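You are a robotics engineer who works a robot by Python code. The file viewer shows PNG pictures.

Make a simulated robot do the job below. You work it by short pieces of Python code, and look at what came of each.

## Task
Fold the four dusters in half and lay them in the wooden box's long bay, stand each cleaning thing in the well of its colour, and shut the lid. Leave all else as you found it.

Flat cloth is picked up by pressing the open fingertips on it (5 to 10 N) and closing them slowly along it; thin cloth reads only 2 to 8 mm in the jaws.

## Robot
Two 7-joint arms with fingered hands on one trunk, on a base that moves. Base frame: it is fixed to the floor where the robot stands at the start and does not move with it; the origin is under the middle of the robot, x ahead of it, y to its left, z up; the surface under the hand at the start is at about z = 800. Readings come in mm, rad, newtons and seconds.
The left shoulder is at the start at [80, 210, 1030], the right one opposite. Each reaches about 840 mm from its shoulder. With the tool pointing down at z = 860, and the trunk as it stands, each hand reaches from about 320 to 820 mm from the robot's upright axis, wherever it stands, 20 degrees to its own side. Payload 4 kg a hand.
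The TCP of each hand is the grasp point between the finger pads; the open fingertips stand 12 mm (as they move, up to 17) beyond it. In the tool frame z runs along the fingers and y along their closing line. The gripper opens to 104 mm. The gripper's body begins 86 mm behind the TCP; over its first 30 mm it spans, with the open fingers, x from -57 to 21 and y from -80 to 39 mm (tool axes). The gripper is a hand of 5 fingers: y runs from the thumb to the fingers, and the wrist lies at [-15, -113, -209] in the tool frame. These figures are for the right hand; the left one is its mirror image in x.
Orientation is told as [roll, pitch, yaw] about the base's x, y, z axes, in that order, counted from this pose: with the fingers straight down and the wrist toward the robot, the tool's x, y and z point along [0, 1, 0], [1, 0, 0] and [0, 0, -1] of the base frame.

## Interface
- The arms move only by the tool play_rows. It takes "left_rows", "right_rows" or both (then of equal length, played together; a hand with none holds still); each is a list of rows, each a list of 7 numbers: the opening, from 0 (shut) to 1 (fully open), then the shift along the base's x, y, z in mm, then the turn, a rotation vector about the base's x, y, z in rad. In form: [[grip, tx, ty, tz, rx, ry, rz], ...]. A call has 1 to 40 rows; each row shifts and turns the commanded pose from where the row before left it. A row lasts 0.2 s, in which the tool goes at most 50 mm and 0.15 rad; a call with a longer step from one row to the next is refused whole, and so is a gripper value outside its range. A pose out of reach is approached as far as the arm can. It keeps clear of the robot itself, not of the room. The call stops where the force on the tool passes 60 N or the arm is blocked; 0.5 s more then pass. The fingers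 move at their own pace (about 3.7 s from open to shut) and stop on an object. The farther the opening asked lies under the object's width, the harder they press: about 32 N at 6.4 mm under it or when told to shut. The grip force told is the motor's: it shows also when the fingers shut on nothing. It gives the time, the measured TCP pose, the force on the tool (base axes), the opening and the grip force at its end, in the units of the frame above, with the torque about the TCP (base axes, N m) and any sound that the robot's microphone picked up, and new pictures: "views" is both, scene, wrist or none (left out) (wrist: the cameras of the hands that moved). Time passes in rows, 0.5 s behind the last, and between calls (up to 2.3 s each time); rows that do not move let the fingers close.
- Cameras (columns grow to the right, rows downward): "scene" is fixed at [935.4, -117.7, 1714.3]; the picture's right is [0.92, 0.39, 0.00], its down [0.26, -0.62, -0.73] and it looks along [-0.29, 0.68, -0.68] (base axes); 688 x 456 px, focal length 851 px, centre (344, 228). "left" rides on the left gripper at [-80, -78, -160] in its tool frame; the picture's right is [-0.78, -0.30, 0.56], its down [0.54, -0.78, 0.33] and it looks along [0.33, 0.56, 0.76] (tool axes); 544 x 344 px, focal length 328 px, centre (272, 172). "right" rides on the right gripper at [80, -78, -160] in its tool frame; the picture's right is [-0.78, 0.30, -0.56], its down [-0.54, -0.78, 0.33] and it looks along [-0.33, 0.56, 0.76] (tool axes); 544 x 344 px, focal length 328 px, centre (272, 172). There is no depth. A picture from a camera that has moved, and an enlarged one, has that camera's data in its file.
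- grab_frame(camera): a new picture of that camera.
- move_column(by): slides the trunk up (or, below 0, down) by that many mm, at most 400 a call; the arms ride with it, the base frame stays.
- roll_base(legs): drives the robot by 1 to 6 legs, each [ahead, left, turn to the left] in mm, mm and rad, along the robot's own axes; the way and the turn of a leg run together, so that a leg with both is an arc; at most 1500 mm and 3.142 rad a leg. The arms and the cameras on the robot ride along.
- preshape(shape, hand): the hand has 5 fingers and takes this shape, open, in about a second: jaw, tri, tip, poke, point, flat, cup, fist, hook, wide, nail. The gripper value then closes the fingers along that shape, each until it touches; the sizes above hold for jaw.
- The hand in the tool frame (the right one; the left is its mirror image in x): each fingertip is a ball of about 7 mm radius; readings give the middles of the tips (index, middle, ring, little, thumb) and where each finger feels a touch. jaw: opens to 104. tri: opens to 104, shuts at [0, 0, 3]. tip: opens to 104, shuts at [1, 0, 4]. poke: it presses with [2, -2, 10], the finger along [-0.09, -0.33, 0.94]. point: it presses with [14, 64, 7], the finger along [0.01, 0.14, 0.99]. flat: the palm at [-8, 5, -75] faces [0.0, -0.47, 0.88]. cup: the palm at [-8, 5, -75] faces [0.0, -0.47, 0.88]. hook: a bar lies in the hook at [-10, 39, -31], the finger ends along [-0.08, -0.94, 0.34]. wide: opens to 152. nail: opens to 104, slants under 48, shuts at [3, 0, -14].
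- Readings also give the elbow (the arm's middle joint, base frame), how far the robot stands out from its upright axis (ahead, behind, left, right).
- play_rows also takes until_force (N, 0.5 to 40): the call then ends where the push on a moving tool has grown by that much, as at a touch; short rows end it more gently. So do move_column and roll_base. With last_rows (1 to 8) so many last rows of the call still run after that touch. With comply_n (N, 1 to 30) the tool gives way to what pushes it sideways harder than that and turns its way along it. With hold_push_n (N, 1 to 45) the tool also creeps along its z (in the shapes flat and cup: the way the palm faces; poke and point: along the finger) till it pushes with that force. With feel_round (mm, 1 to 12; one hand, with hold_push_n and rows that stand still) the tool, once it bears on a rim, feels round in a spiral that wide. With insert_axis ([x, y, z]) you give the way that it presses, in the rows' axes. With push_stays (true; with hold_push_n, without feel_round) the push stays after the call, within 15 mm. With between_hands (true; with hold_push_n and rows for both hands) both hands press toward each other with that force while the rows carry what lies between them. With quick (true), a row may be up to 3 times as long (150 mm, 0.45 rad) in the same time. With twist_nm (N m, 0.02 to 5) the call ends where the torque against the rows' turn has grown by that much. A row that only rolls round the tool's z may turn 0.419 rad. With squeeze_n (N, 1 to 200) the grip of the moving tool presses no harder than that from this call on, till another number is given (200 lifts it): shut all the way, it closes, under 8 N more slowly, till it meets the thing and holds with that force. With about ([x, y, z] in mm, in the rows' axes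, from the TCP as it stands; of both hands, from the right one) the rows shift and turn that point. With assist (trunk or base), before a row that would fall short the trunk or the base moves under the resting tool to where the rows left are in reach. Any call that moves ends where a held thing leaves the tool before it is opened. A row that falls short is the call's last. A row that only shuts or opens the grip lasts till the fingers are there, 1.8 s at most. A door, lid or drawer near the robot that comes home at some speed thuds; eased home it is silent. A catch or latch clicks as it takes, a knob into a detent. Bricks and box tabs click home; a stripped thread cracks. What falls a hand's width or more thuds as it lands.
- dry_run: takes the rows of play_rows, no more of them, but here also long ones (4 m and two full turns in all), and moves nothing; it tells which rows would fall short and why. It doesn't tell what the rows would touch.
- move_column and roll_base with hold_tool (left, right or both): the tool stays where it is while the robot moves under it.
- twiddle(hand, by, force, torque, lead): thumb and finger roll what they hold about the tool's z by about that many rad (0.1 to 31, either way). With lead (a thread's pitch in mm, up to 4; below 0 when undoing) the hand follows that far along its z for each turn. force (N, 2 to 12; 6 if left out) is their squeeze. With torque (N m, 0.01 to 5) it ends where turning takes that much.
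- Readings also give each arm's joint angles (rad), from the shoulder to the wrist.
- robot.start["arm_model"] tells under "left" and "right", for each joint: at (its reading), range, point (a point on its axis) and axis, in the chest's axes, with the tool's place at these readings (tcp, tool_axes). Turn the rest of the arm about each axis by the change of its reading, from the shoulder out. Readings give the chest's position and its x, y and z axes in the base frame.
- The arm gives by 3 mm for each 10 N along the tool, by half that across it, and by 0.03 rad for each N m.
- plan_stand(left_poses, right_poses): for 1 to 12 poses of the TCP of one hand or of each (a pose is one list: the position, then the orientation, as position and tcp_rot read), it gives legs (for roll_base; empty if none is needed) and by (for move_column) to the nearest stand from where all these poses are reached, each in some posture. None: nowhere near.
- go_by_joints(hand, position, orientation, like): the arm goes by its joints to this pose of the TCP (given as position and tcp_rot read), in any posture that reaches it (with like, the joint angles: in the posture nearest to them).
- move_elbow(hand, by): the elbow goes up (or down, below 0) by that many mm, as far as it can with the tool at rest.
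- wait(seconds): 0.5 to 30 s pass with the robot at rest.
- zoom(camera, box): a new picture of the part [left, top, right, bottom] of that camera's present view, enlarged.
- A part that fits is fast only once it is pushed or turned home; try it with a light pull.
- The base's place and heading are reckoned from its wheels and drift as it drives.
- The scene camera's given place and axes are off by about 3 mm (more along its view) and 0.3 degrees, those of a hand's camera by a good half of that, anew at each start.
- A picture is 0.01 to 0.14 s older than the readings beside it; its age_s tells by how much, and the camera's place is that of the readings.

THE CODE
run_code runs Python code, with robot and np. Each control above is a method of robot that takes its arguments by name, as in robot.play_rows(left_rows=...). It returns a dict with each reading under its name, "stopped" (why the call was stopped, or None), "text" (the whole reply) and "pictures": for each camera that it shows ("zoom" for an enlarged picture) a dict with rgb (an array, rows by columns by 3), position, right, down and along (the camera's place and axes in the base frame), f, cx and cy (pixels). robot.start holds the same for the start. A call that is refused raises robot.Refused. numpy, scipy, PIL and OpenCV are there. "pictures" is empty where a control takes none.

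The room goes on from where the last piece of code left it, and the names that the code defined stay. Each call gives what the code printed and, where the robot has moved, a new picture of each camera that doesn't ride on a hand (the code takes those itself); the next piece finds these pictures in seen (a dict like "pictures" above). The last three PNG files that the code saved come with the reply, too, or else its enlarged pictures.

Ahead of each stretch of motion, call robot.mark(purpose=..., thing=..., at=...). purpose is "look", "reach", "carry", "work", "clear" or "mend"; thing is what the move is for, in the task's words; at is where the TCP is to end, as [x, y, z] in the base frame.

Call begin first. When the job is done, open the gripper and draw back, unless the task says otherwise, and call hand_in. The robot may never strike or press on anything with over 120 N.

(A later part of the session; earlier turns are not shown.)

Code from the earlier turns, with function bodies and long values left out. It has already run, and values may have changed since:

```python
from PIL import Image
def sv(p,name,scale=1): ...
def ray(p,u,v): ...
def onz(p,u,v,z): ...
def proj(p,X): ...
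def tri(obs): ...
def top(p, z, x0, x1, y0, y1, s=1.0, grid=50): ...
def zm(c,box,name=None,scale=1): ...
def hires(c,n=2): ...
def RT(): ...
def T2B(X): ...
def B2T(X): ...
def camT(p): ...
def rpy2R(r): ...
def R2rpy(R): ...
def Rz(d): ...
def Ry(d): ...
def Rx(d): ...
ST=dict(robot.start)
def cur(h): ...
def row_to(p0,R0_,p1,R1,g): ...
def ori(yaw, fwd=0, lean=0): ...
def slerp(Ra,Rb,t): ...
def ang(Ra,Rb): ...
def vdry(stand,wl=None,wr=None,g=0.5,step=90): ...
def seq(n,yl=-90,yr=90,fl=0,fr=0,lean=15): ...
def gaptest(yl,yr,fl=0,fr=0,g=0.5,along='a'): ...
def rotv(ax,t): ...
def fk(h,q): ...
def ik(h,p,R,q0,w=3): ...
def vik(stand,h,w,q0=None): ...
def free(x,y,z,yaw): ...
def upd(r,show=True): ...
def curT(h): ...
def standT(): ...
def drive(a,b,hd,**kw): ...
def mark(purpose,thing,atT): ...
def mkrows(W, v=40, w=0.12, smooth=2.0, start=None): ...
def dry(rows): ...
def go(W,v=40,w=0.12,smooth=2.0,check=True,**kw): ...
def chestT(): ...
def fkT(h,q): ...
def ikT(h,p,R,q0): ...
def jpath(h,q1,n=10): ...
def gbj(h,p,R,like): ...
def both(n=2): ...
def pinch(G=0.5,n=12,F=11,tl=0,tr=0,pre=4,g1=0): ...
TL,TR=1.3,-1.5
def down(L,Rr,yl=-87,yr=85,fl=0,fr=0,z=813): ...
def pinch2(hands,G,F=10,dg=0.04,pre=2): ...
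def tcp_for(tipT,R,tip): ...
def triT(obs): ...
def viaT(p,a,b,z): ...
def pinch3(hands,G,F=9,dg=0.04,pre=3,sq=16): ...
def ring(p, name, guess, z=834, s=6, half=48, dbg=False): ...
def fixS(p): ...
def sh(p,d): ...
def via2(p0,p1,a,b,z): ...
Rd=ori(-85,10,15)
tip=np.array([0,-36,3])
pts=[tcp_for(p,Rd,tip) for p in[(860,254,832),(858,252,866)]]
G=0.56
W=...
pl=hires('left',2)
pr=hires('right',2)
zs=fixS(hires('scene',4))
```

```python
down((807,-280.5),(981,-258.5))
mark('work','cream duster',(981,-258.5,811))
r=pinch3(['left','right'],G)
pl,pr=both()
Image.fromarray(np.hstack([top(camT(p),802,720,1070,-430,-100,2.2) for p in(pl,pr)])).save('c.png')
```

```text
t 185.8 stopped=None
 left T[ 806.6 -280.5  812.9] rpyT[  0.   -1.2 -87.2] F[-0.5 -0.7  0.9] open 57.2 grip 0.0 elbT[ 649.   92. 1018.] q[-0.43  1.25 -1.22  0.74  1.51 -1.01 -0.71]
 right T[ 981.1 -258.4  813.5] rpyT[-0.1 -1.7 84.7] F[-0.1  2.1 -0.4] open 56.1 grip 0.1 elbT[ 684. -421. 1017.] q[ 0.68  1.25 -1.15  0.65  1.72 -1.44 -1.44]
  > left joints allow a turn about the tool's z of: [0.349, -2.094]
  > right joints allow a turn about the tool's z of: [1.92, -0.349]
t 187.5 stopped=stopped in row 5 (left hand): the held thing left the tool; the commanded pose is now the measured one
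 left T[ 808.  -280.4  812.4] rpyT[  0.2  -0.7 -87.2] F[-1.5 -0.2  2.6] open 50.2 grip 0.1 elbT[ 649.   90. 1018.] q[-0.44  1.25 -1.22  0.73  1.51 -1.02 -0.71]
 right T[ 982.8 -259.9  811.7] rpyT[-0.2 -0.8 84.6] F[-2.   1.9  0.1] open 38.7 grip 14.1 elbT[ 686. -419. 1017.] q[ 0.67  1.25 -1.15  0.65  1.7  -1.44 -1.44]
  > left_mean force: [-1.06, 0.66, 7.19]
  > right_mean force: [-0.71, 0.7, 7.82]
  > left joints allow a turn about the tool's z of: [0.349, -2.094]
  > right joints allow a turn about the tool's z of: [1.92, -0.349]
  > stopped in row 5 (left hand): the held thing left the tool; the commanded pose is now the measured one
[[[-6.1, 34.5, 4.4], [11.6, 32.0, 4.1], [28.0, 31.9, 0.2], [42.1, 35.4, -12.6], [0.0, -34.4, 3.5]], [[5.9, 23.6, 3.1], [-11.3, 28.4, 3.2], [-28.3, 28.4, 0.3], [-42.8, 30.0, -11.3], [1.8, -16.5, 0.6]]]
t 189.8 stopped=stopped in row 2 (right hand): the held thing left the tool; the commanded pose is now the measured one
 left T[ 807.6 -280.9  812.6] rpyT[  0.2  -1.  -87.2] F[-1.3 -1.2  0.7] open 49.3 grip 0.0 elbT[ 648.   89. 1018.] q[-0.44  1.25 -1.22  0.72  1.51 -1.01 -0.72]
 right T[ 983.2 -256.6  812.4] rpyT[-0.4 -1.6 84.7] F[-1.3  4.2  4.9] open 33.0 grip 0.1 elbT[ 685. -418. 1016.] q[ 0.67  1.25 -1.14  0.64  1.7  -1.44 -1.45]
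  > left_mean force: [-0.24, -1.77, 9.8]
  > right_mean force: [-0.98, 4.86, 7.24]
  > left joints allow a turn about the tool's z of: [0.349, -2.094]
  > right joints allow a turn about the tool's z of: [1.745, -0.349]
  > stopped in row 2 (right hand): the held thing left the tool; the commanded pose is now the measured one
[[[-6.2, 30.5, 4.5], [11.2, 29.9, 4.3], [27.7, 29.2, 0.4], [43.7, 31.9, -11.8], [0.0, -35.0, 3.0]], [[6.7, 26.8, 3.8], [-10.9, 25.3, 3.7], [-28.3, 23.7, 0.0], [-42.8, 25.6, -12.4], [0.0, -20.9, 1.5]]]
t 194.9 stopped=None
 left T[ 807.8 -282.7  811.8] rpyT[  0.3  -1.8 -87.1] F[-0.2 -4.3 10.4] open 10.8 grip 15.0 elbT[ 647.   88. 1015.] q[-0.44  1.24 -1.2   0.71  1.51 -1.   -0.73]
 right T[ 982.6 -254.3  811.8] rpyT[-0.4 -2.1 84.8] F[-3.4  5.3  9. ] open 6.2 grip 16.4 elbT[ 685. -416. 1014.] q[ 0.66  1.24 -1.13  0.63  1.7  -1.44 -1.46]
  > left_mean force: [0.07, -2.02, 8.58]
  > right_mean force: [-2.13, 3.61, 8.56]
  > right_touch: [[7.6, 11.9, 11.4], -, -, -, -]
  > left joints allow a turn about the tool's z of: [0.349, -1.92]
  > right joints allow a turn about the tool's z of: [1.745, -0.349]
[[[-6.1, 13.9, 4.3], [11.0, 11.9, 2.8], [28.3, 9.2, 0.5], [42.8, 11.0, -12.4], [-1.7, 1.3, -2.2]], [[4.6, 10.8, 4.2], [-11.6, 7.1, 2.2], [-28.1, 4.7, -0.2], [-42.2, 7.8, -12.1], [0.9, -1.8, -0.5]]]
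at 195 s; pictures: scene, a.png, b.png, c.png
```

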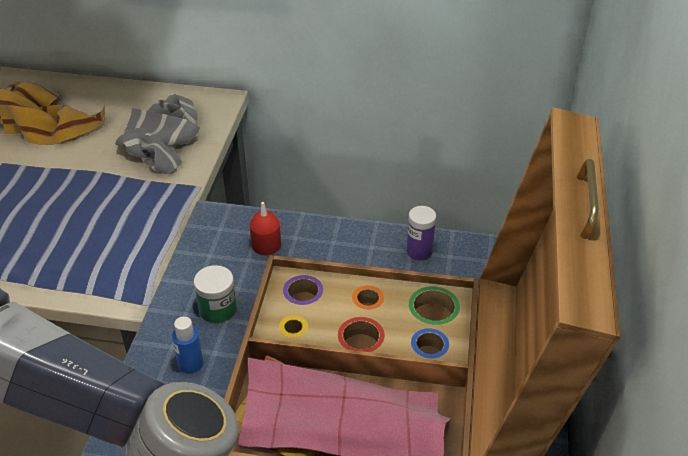

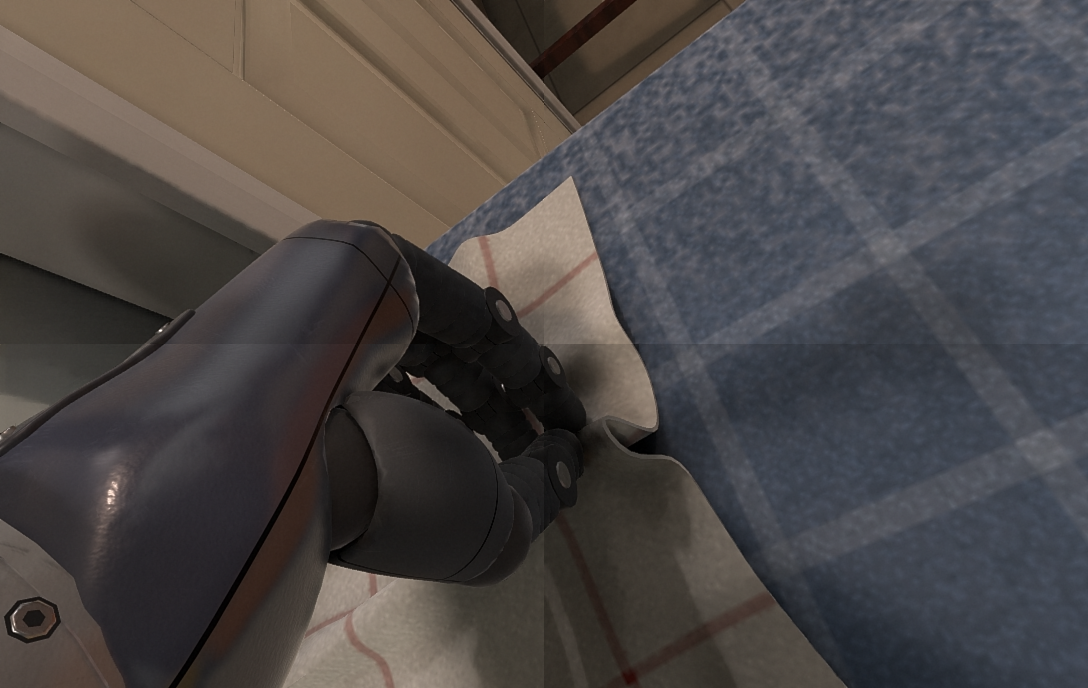

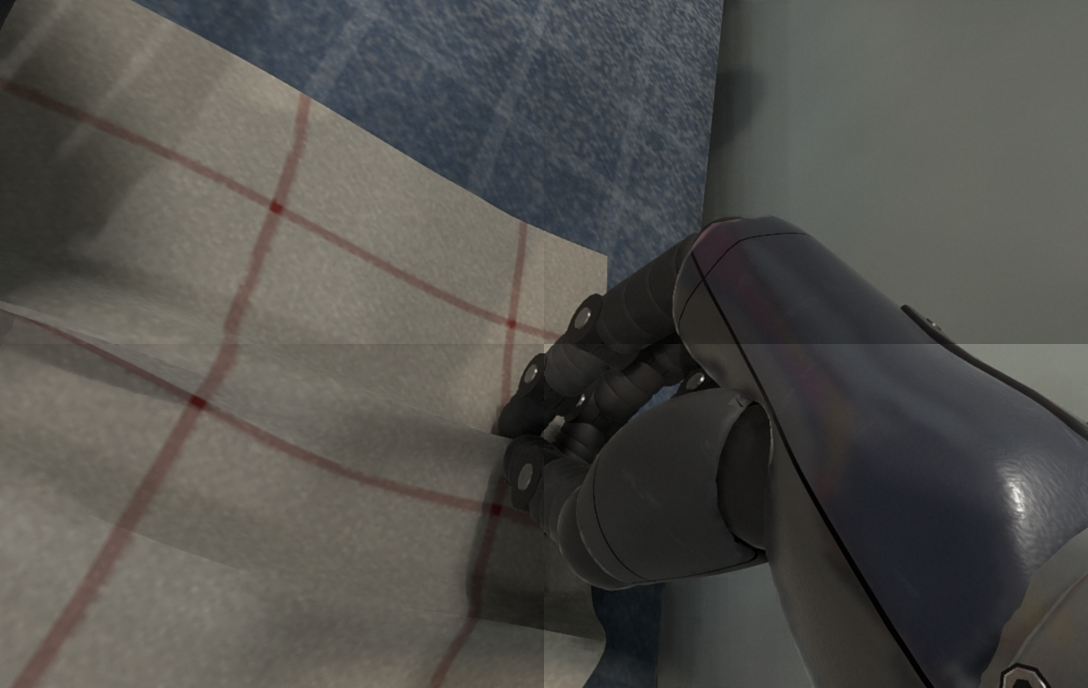

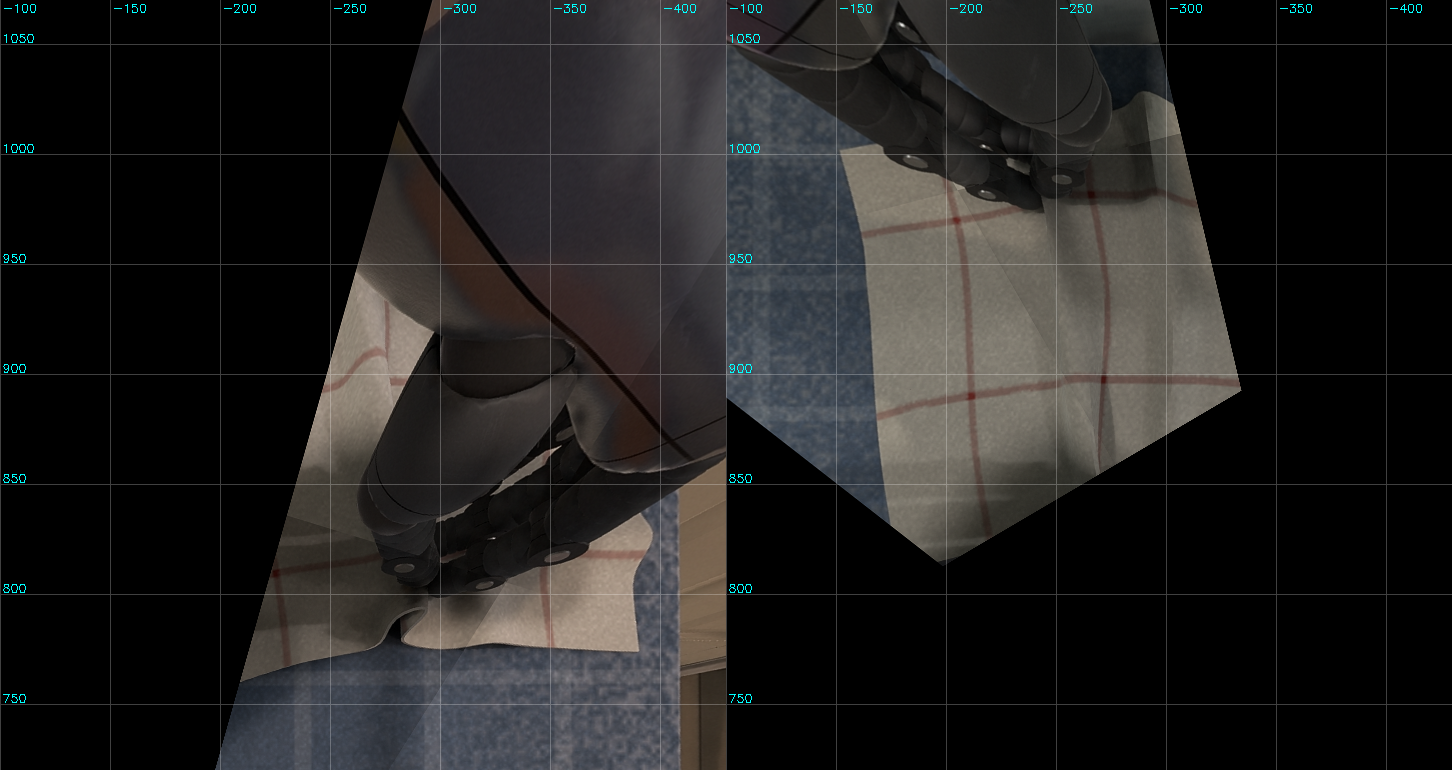

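```python
mark('mend','cream duster',(982,-264,812))
rows=[[float(g),0,0,0.7 if i<3 else 0,0,0,0] for i,g in enumerate(np.linspace(.1,.56,9))]
r=upd(robot.play_rows(right_rows=rows))
pR,RR=curT('right')
r=go({'right':[((982,-260,824),ori(85,0,TR),G,6)]},smooth=1)
pr=hires('right',2);sv(pr,'b.png')
Image.fromarray(top(camT(pr),802,800,1070,-400,-130,3)).save('c.png')
```

```text
t 198.8 stopped=None
 left T[ 807.6 -282.7  811.8] rpyT[  0.2  -1.7 -87.2] F[-0.9 -4.1  9.6] open 9.9 grip 15.8 elbT[ 647.   89. 1015.] q[-0.44  1.24 -1.2   0.72  1.51 -1.   -0.73]
 right T[ 983.1 -256.3  812.4] rpyT[-0.5 -1.2 84.8] F[-0.  4.  9.] open 57.0 grip 0.2 elbT[ 686. -417. 1015.] q[ 0.66  1.25 -1.13  0.64  1.69 -1.44 -1.45]
  > left_mean force: [0.1, -3.58, 9.6]
  > right_mean force: [-1.35, 4.37, 8.69]
  > right joints allow a turn about the tool's z of: [1.745, -0.349]
t 200.2 stopped=None
 left T[ 807.8 -282.8  811.8] rpyT[  0.1  -1.7 -87.2] F[-1.8 -2.9 10.4] open 9.9 grip 15.7 elbT[ 647.   89. 1015.] q[-0.44  1.24 -1.2   0.72  1.51 -1.01 -0.73]
 right T[ 982.  -261.1  819.9] rpyT[ 0.3 -1.7 84.8] F[-1.3  2.3  1.5] open 57.9 grip 0.0 elbT[ 686. -418. 1019.] q[ 0.67  1.26 -1.12  0.63  1.7  -1.47 -1.45]
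  > right joints allow a turn about the tool's z of: [2.094, -0.349]
at 200 s; pictures: scene, b.png, c.png
```

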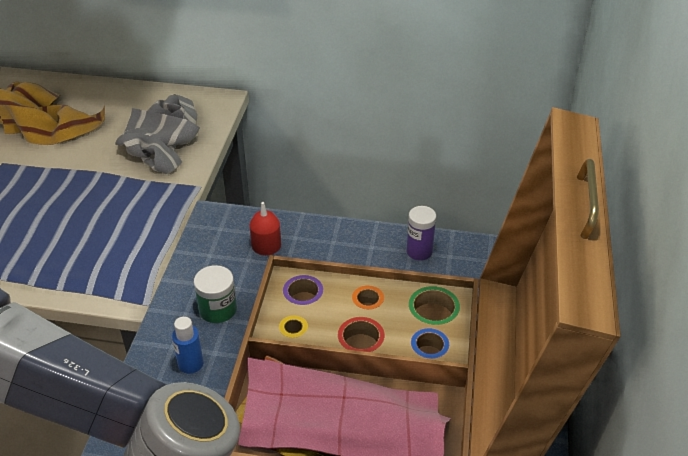

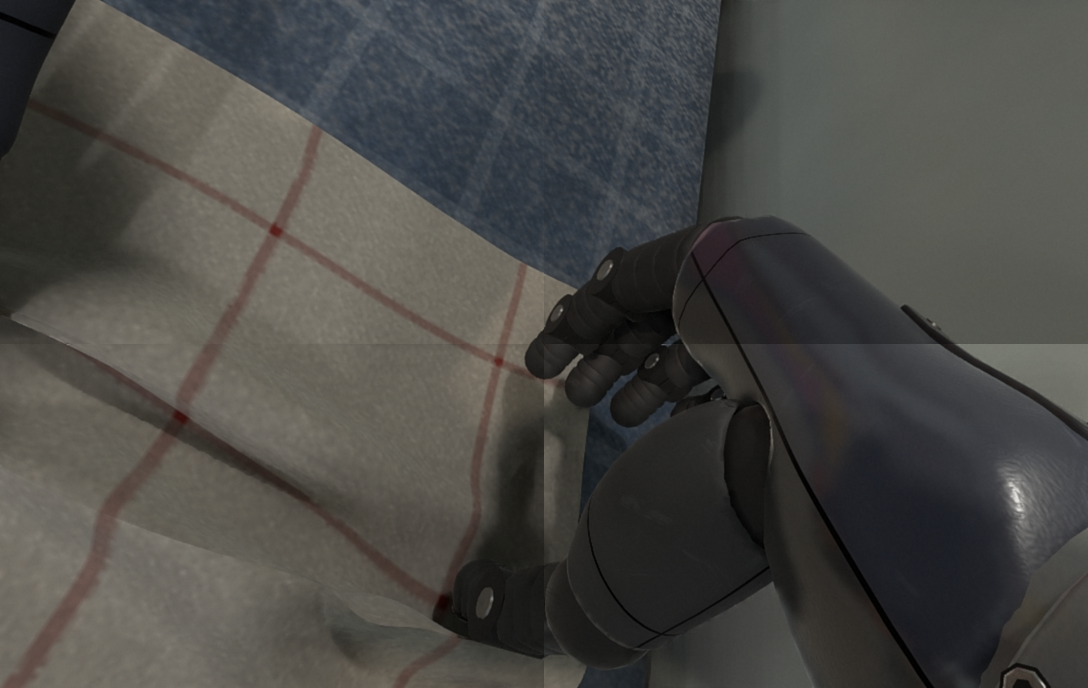

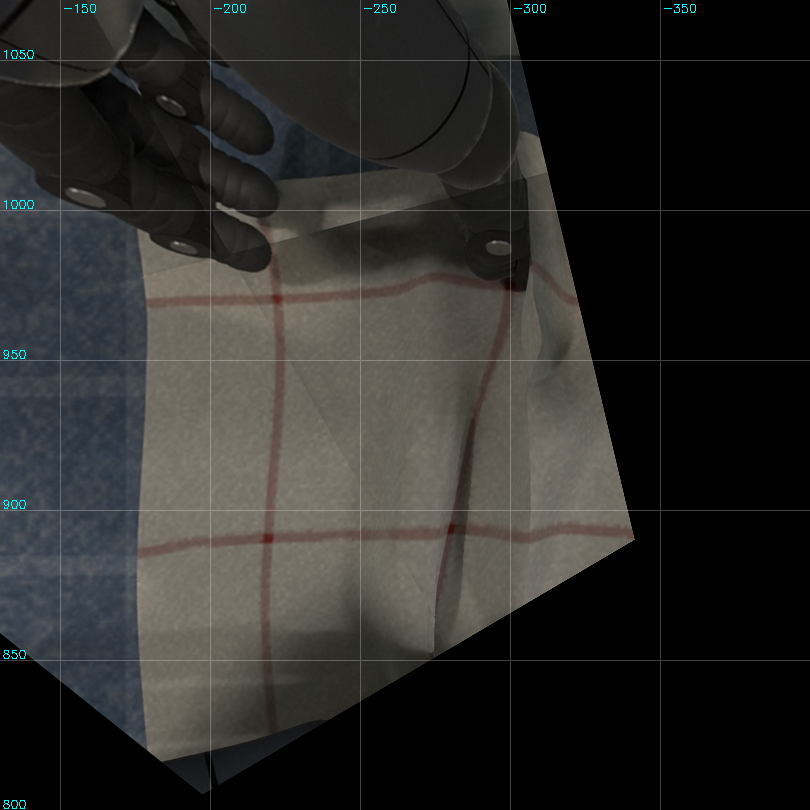

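```python
Rd=ori(85,0,18);tip=np.array([-2.5,36,3.8])
pts=[tcp_for(p,Rd,tip) for p in[(984,-250,826),(984,-258,818),(984,-258,806.8),(987,-219,806.8)]]
print(np.round(pts))
r=go({'right':[(pts[0],Rd,G,12),(pts[1],Rd,G,8),(pts[2],Rd,G,5),(pts[3],Rd,G,7)]},smooth=1)
pr=hires('right',2);sv(pr,'b.png')
Image.fromarray(top(camT(pr),802,800,1070,-400,-130,3)).save('c.png')
```

```text
[[ 978. -283.  841.]
 [ 978. -291.  833.]
 [ 978. -291.  821.]
 [ 981. -252.  821.]]
t 203.4 stopped=None
 left T[ 807.7 -282.8  811.8] rpyT[  0.2  -1.7 -87.2] F[-1.1 -2.7 10.4] open 9.9 grip 16.3 elbT[ 647.   89. 1015.] q[-0.44  1.24 -1.2   0.72  1.51 -1.01 -0.73]
 right T[ 981.3 -254.3  823. ] rpyT[-1.7 18.1 84.8] F[-1.1 -0.3  7.8] open 57.2 grip 0.0 elbT[ 703. -404. 1045.] q[ 0.59  1.34 -1.28  0.76  1.5  -1.44 -1.21]
  > right joints allow a turn about the tool's z of: [1.222, -0.524]
at 204 s; pictures: scene, b.png, c.png
```

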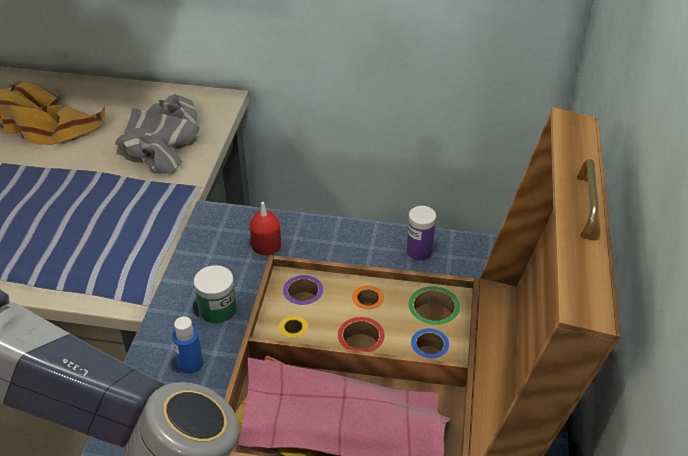

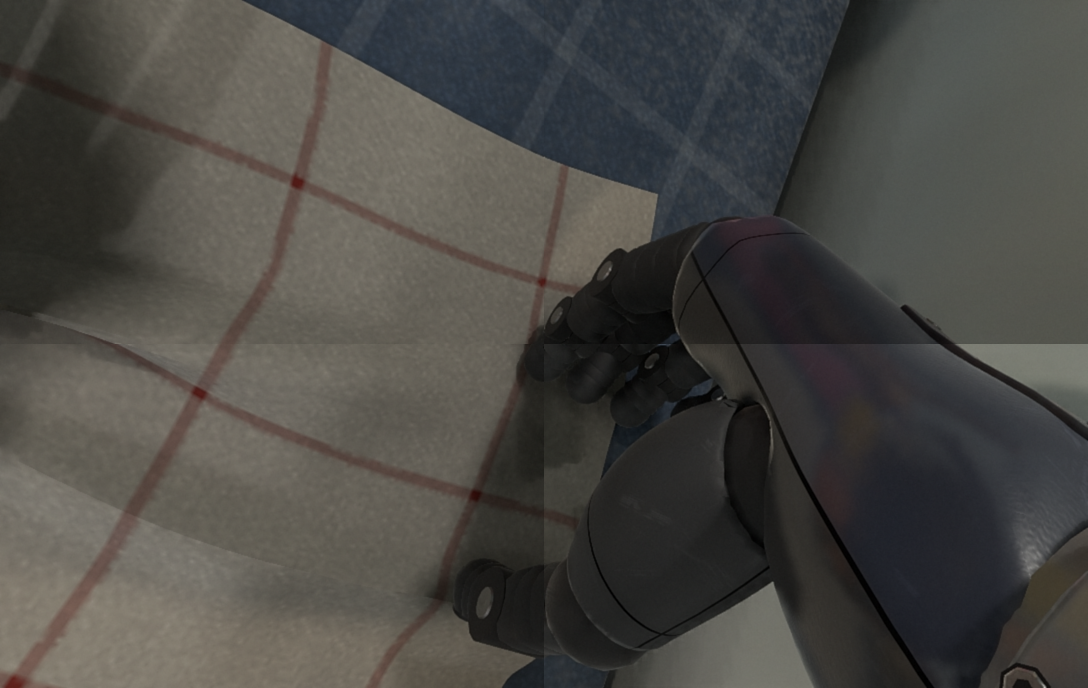

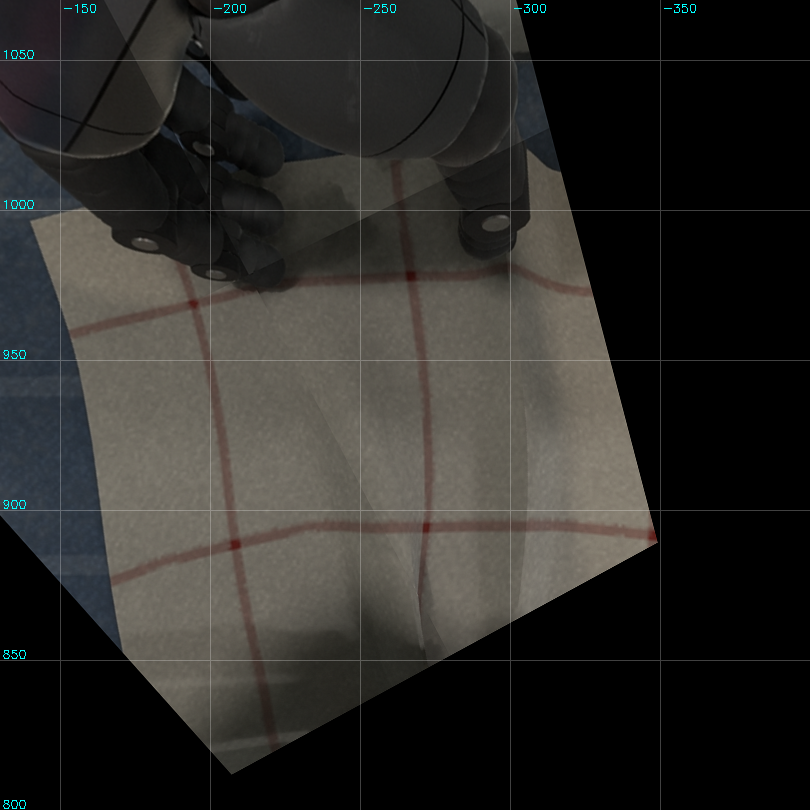

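```python
print(curT('left'),curT('right'),standT())
pl,pr=both()
```

```text
(array([ 807.69103392, -282.78630399,  811.8       ]), array([[ 0.99877901,  0.04909764,  0.00546852],
       [ 0.04923918, -0.99834347, -0.02976257],
       [ 0.00399819,  0.0299955 , -0.99954204]])) (array([ 981.31056753, -254.25794002,  823.        ]), array([[-0.9963058 ,  0.08585726,  0.00181396],
       [ 0.0810057 ,  0.94660041, -0.31206689],
       [-0.02851031, -0.31076711, -0.9500584 ]])) (np.float64(329.39950281931016), np.float64(-79.87131864687885), np.float64(10.562086482311425))
at 207 s; pictures: a.png, b.png
```

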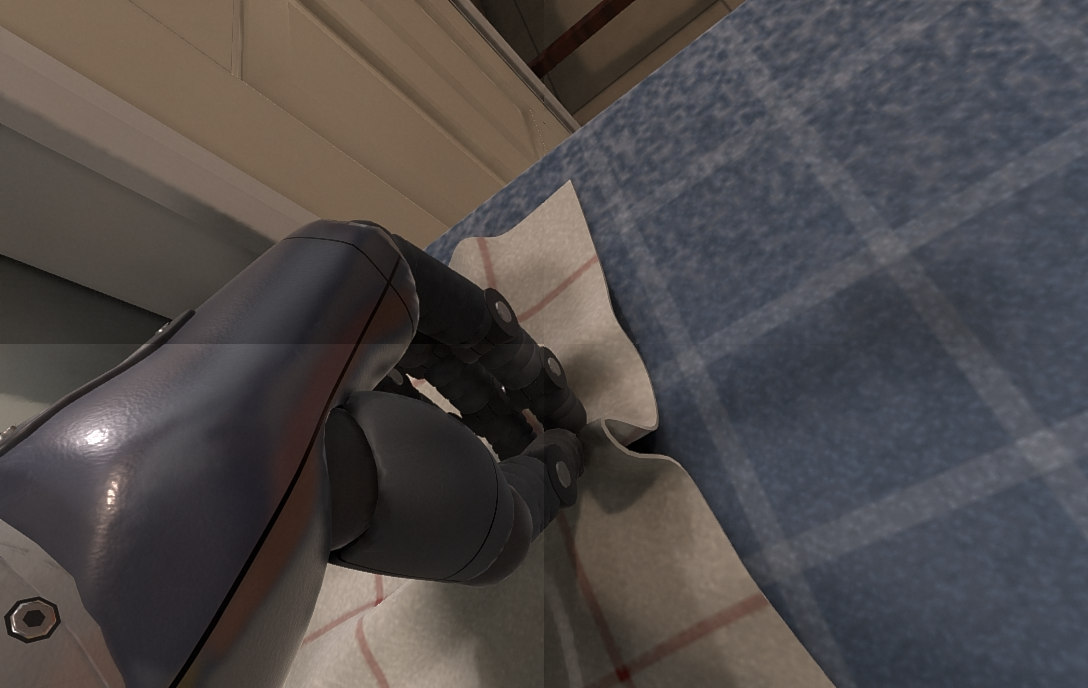

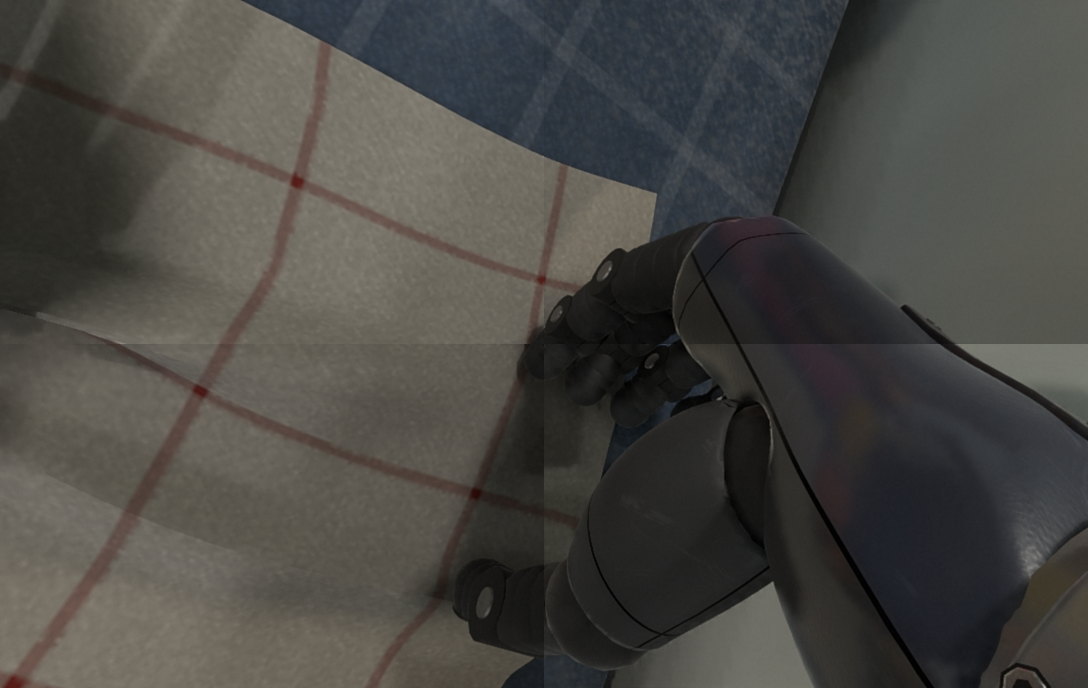

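```python
from PIL import Image
im=top(camT(pr),802,850,1060,-400,-130,3.5,25);Image.fromarray(im).save('a.png')
im=top(camT(pl),802,740,900,-400,-130,3.5,25);Image.fromarray(im).save('b.png')
for u,v in [(476,493),(541,280),(201,391),(297,182),(657,193),(440,600),(578,522)]:
    print((u,v),onz(camT(pr),u,v,802).round(1))
p,R=curT('right');print([(p+R@np.array(t)).round(1) for t in ST['right_fingertips']])
ps=hires('scene',2);sv(ps,'c.png')
```

```text
(476, 493) [ 978.1 -266.2  802. ]
(541, 280) [ 968.3 -193.8  802. ]
(201, 391) [ 894.3 -271.4  802. ]
(297, 182) [ 888.3 -208.2  802. ]
(657, 193) [ 996.2 -139.4  802. ]
(440, 600) [ 981.5 -299.2  802. ]
(578, 522) [1016.8 -261.   802. ]
[array([ 978.5, -221.7,  808.2]), array([ 995.4, -221.5,  808. ]), array([1012. , -221.5,  812.8]), array([1027.7, -218.2,  823.7]), array([ 978.7, -290.3,  831.3])]
at 207 s; pictures: a.png, b.png, c.png
```

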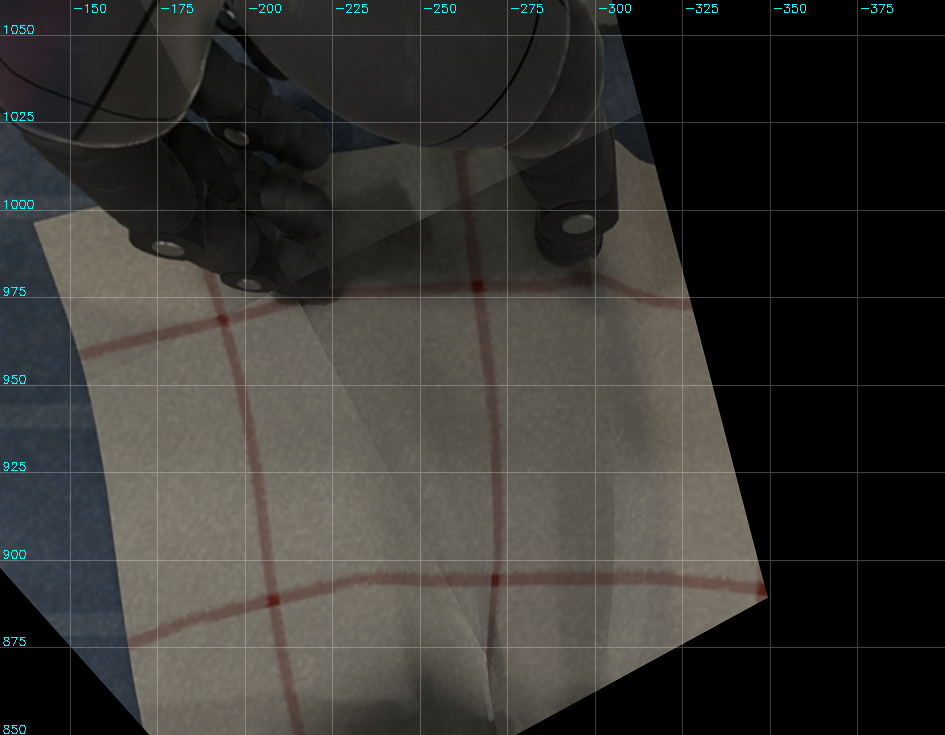

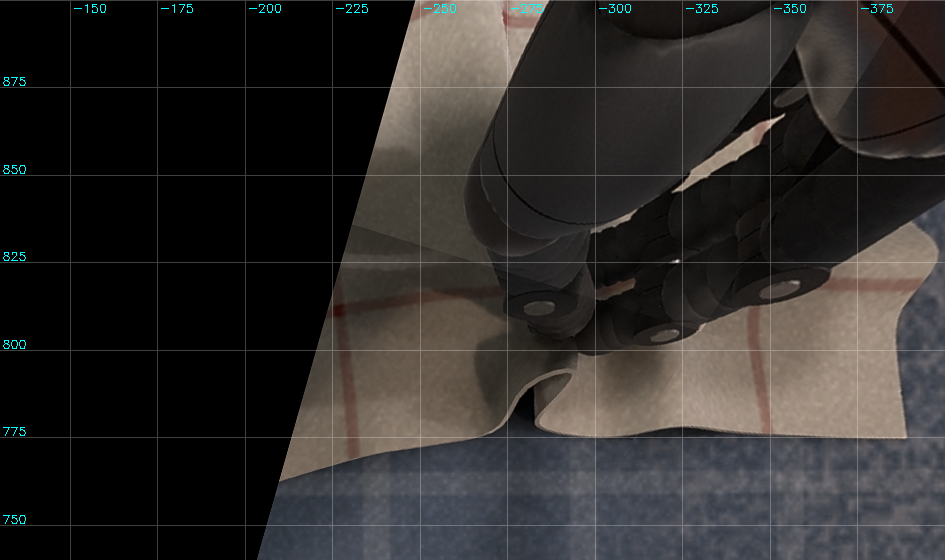

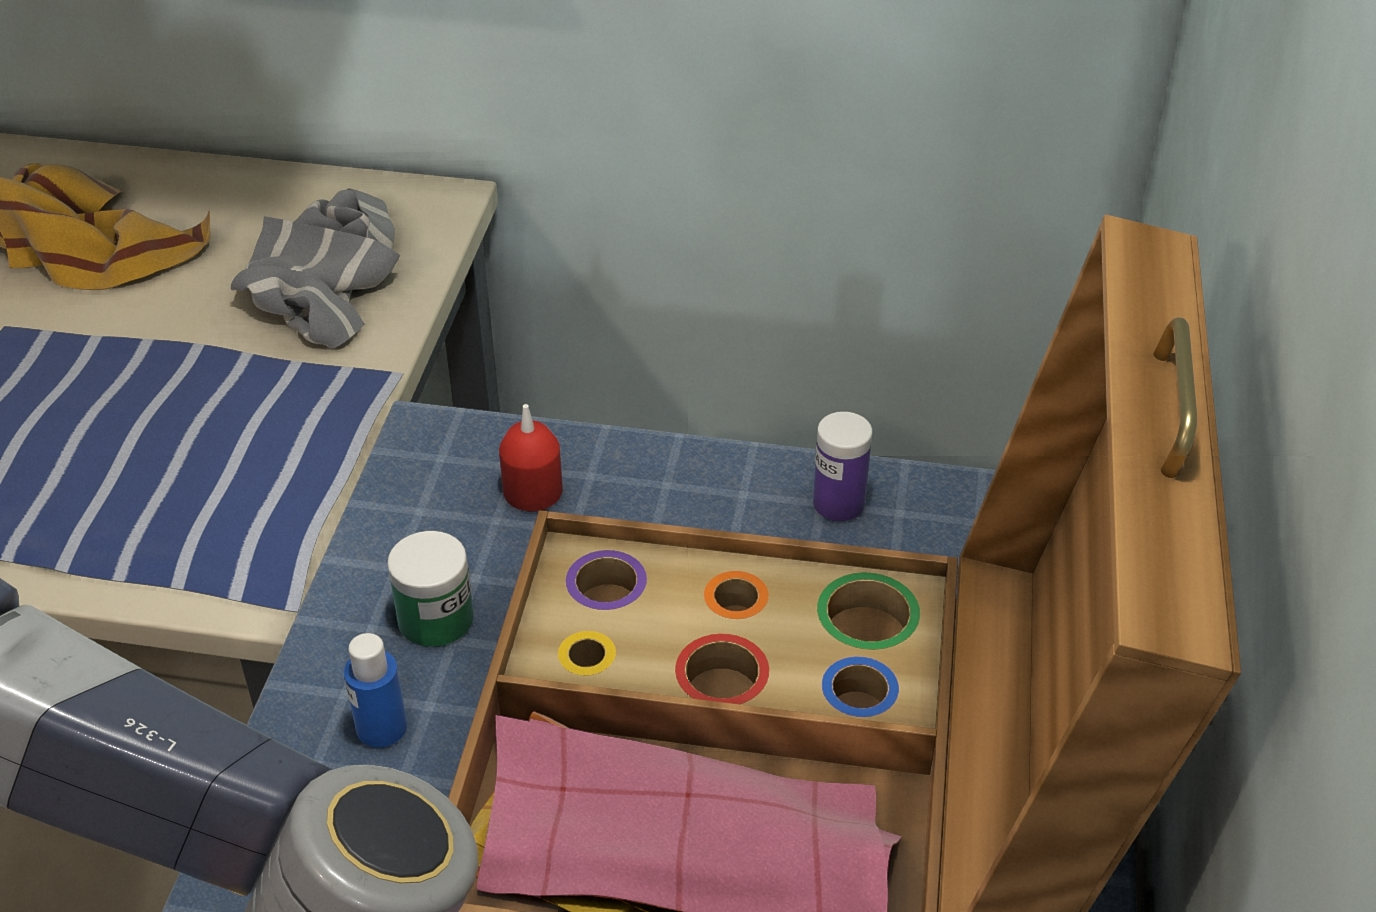

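```python
mark('reach','cream duster',(981,-262,813))
G2=0.62
go({'right':[((981,-259,818),ori(85,0,8),G2,6),((981,-262,813),ori(85,0,-2.2),G2,4)]},smooth=1)
p,R=curT('right');print([(p+R@np.array(t)).round(1) for t in ST['right_fingertips']],ST['right_touch'])
pr=hires('right',2);sv(pr,'b.png')
```

```text
t 208.3 stopped=None
 left T[ 807.7 -282.7  811.8] rpyT[  0.2  -1.7 -87.2] F[-0.9 -3.6  9.5] open 9.9 grip 16.0 elbT[ 647.   89. 1015.] q[-0.44  1.24 -1.2   0.72  1.51 -1.   -0.73]
 right T[ 981.6 -259.2  813.6] rpyT[-0.  -2.2 85.1] F[-0.3  3.7  4.8] open 64.7 grip 0.0 elbT[ 685. -416. 1013.] q[ 0.66  1.24 -1.1   0.62  1.68 -1.47 -1.47]
  > right joints allow a turn about the tool's z of: [1.92, -0.349]
[array([ 979.4, -217.1,  811.9]), array([ 996.3, -221.2,  811.4]), array([1012.7, -223.4,  814.7]), array([1026.3, -222.3,  827.9]), array([ 978.1, -298.4,  809.3])] [[7.6, 11.9, 11.4], None, None, None, None]
at 208 s; pictures: scene, b.png
```

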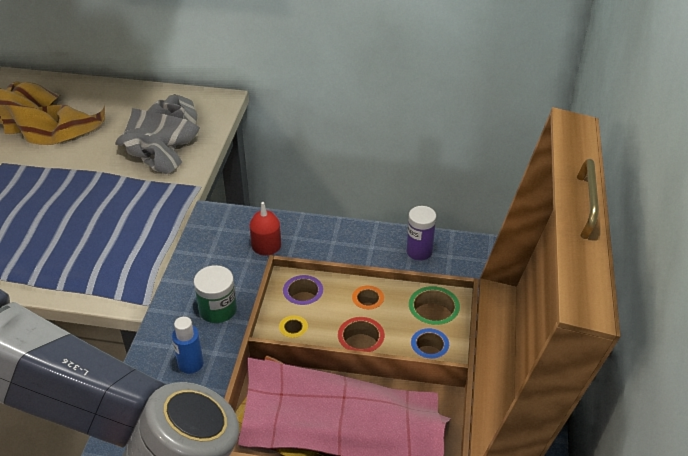

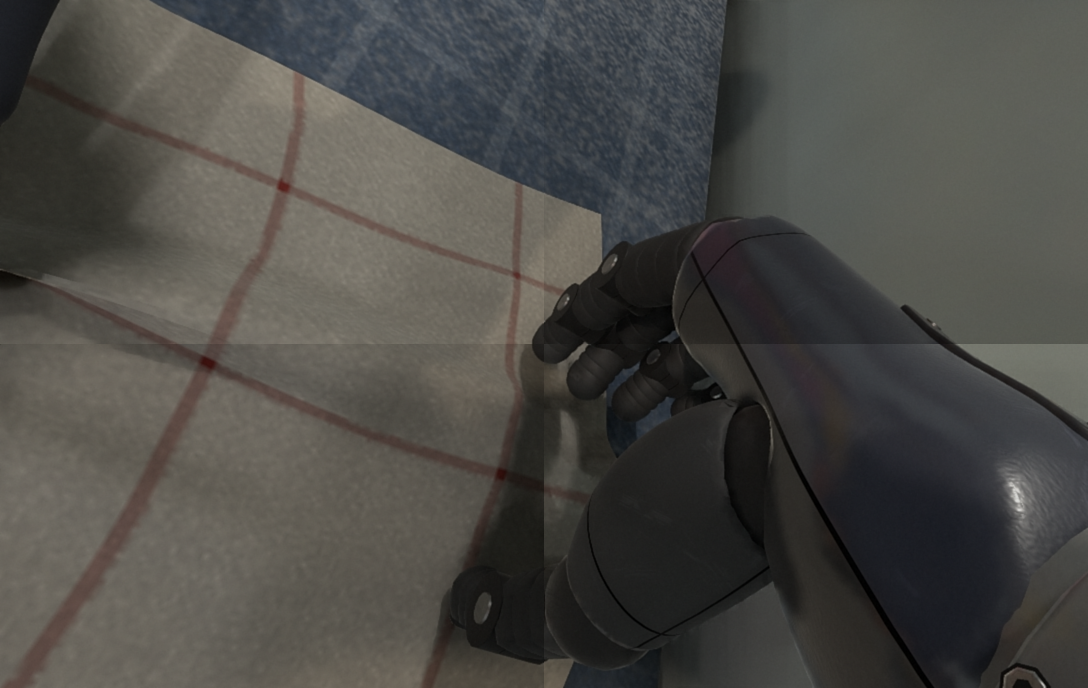

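```python
mark('work','cream duster',(981,-260,812))
pinch3(['right'],G2)
pr=hires('right',2);sv(pr,'b.png')
```

```text
t 214.2 stopped=None
 left T[ 807.6 -282.6  811.8] rpyT[  0.2  -1.7 -87.2] F[-0.5 -3.4  9.5] open 9.7 grip 15.3 elbT[ 647.   89. 1015.] q[-0.44  1.24 -1.2   0.72  1.51 -1.   -0.73]
 right T[ 981.4 -257.6  810.6] rpyT[-0.  -3.1 85. ] F[0.7 3.  8.3] open 13.6 grip 16.4 elbT[ 685. -414. 1010.] q[ 0.66  1.23 -1.09  0.61  1.68 -1.46 -1.48]
  > left_mean force: [0.1, -3.48, 9.65]
  > right_mean force: [-0.86, 2.26, 8.14]
  > right_touch: [[10.5, 12.9, 11.2], -, -, -, -]
  > right joints allow a turn about the tool's z of: [1.92, -0.349]
[[[6.9, 14.0, 3.4], [-11.0, 13.8, 1.9], [-27.8, 11.2, -0.9], [-41.9, 12.2, -12.5], [0.9, -1.9, -1.0]]]
at 214 s; pictures: scene, b.png
```

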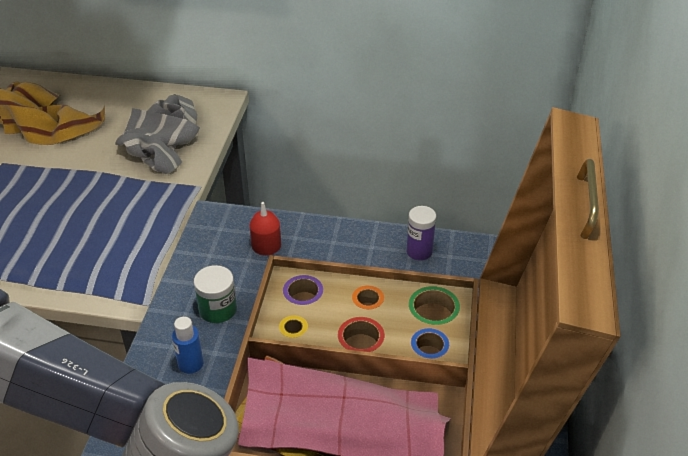

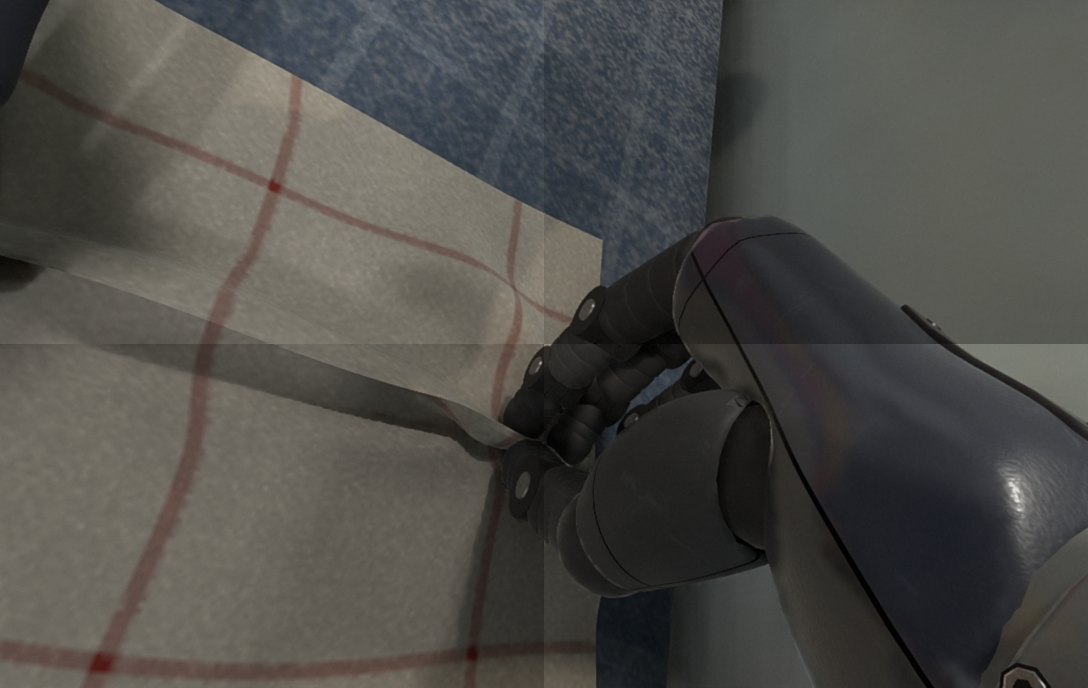

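```python
for u,v in [(514,287),(472,654),(274,187),(100,664),(601,240)]:
    print((u,v),onz(camT(pr),u,v,802).round(1))
p,R=curT('right');print([(p+R@np.array(t)).round(1) for t in ST['right_fingertips']])
zm('right',[200,160,330,260],'a.png')
pl=hires('left',2);sv(pl,'b.png')
for u,v in [(570,180),(492,285),(622,677)]:
    print((u,v),onz(camT(pl),u,v,802).round(1))
p,R=curT('left');print([(p+R@np.array(t)).round(1) for t in ST['left_fingertips']])
```

```text
(514, 287) [ 963.9 -193.8  802. ]
(472, 654) [ 981.6 -307.8  802. ]
(274, 187) [ 883.8 -208.9  802. ]
(100, 664) [ 903.2 -330.5  802. ]
(601, 240) [ 994.5 -148.5  802. ]
[array([ 975.8, -242.8,  808. ]), array([ 993.6, -244.7,  809.4]), array([1010.1, -248.9,  812.1]), array([1024.1, -249.8,  823.7]), array([ 980.3, -259.4,  811.5])]
(570, 180) [ 774.8 -388.7  802. ]
(492, 285) [ 819.  -367.2  802. ]
(622, 677) [ 811.6 -226.1  802. ]
[array([ 802.3, -296.9,  807.9]), array([ 818.3, -292.4,  810.2]), array([ 834.6, -289.6,  811.7]), array([ 851.1, -289.7,  823.6]), array([ 806. , -284.9,  814.1])]
at 214 s; pictures: a.png, b.png
```

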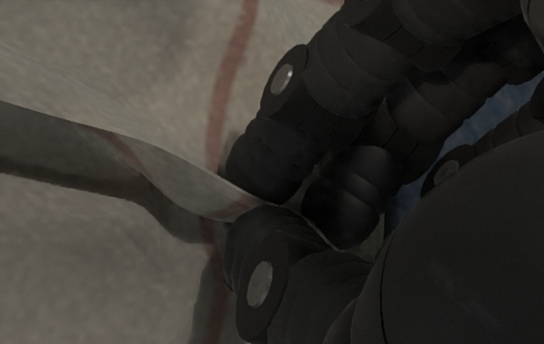

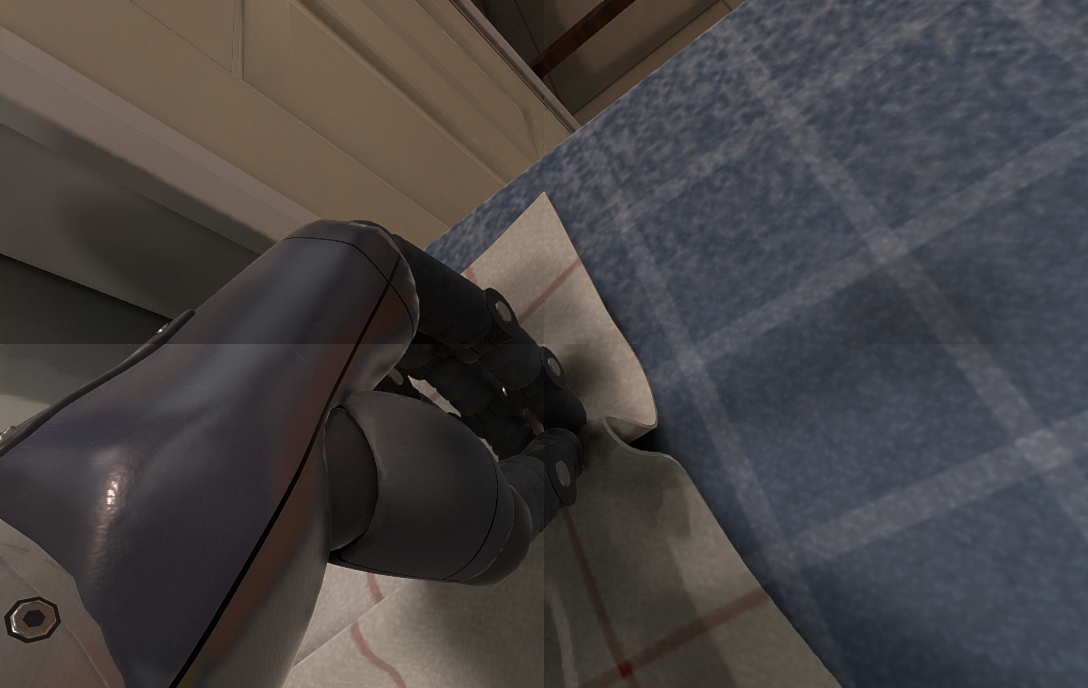

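```python
mark('carry','cream duster',(790,-235,970))
W={'left':[((807,-281,825),ori(-87,0,0.5),0,7),((803,-272,870),ori(-88,0,0),0,16),((788,-235,970),ori(-90,0,0),0,25)],
   'right':[((980,-260,825),ori(85,0,-1.5),0),((975,-264,870),ori(85,0,0),0),((961,-246,970),ori(83,0,0),0)]}
go(W,smooth=2)
pl,pr=both()
print(ST['left_fingertips'],ST['right_fingertips'])
```

```text
t 217.1 stopped=stopped in row 12 (left hand): the held thing left the tool; the commanded pose is now the measured one
 left T[ 788.6 -232.3  964.6] rpyT[ -0.    0.6 -90. ] F[-0.7 -0.4  0.1] open 0.0 grip 0.6 elbT[ 668.  132. 1080.] q[-0.28  1.47 -1.13  1.    1.56 -1.33 -0.54]
 right T[ 960.6 -248.   963.5] rpyT[ 0.4  0.8 82.8] F[ 0.2 -0.3 -0.5] open 5.7 grip 16.2 elbT[ 689. -439. 1072.] q[ 0.73  1.45 -1.03  0.89  1.7  -1.64 -1.1 ]
  > left joints allow a turn about the tool's z of: [0.698, -2.618]
  > right joints allow a turn about the tool's z of: [3.491, -0.698]
  > stopped in row 12 (left hand): the held thing left the tool; the commanded pose is now the measured one
[[-6.3, 10.0, 4.7], [10.4, 7.5, 3.6], [27.7, 2.6, 0.5], [42.7, 5.2, -12.4], [-0.2, 0.5, 0.9]] [[7.1, 12.0, 4.3], [-11.3, 9.0, 1.6], [-29.0, 7.7, 0.0], [-44.0, 8.5, -12.5], [1.0, -0.5, -0.5]]
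at 218 s; pictures: scene, a.png, b.png
```

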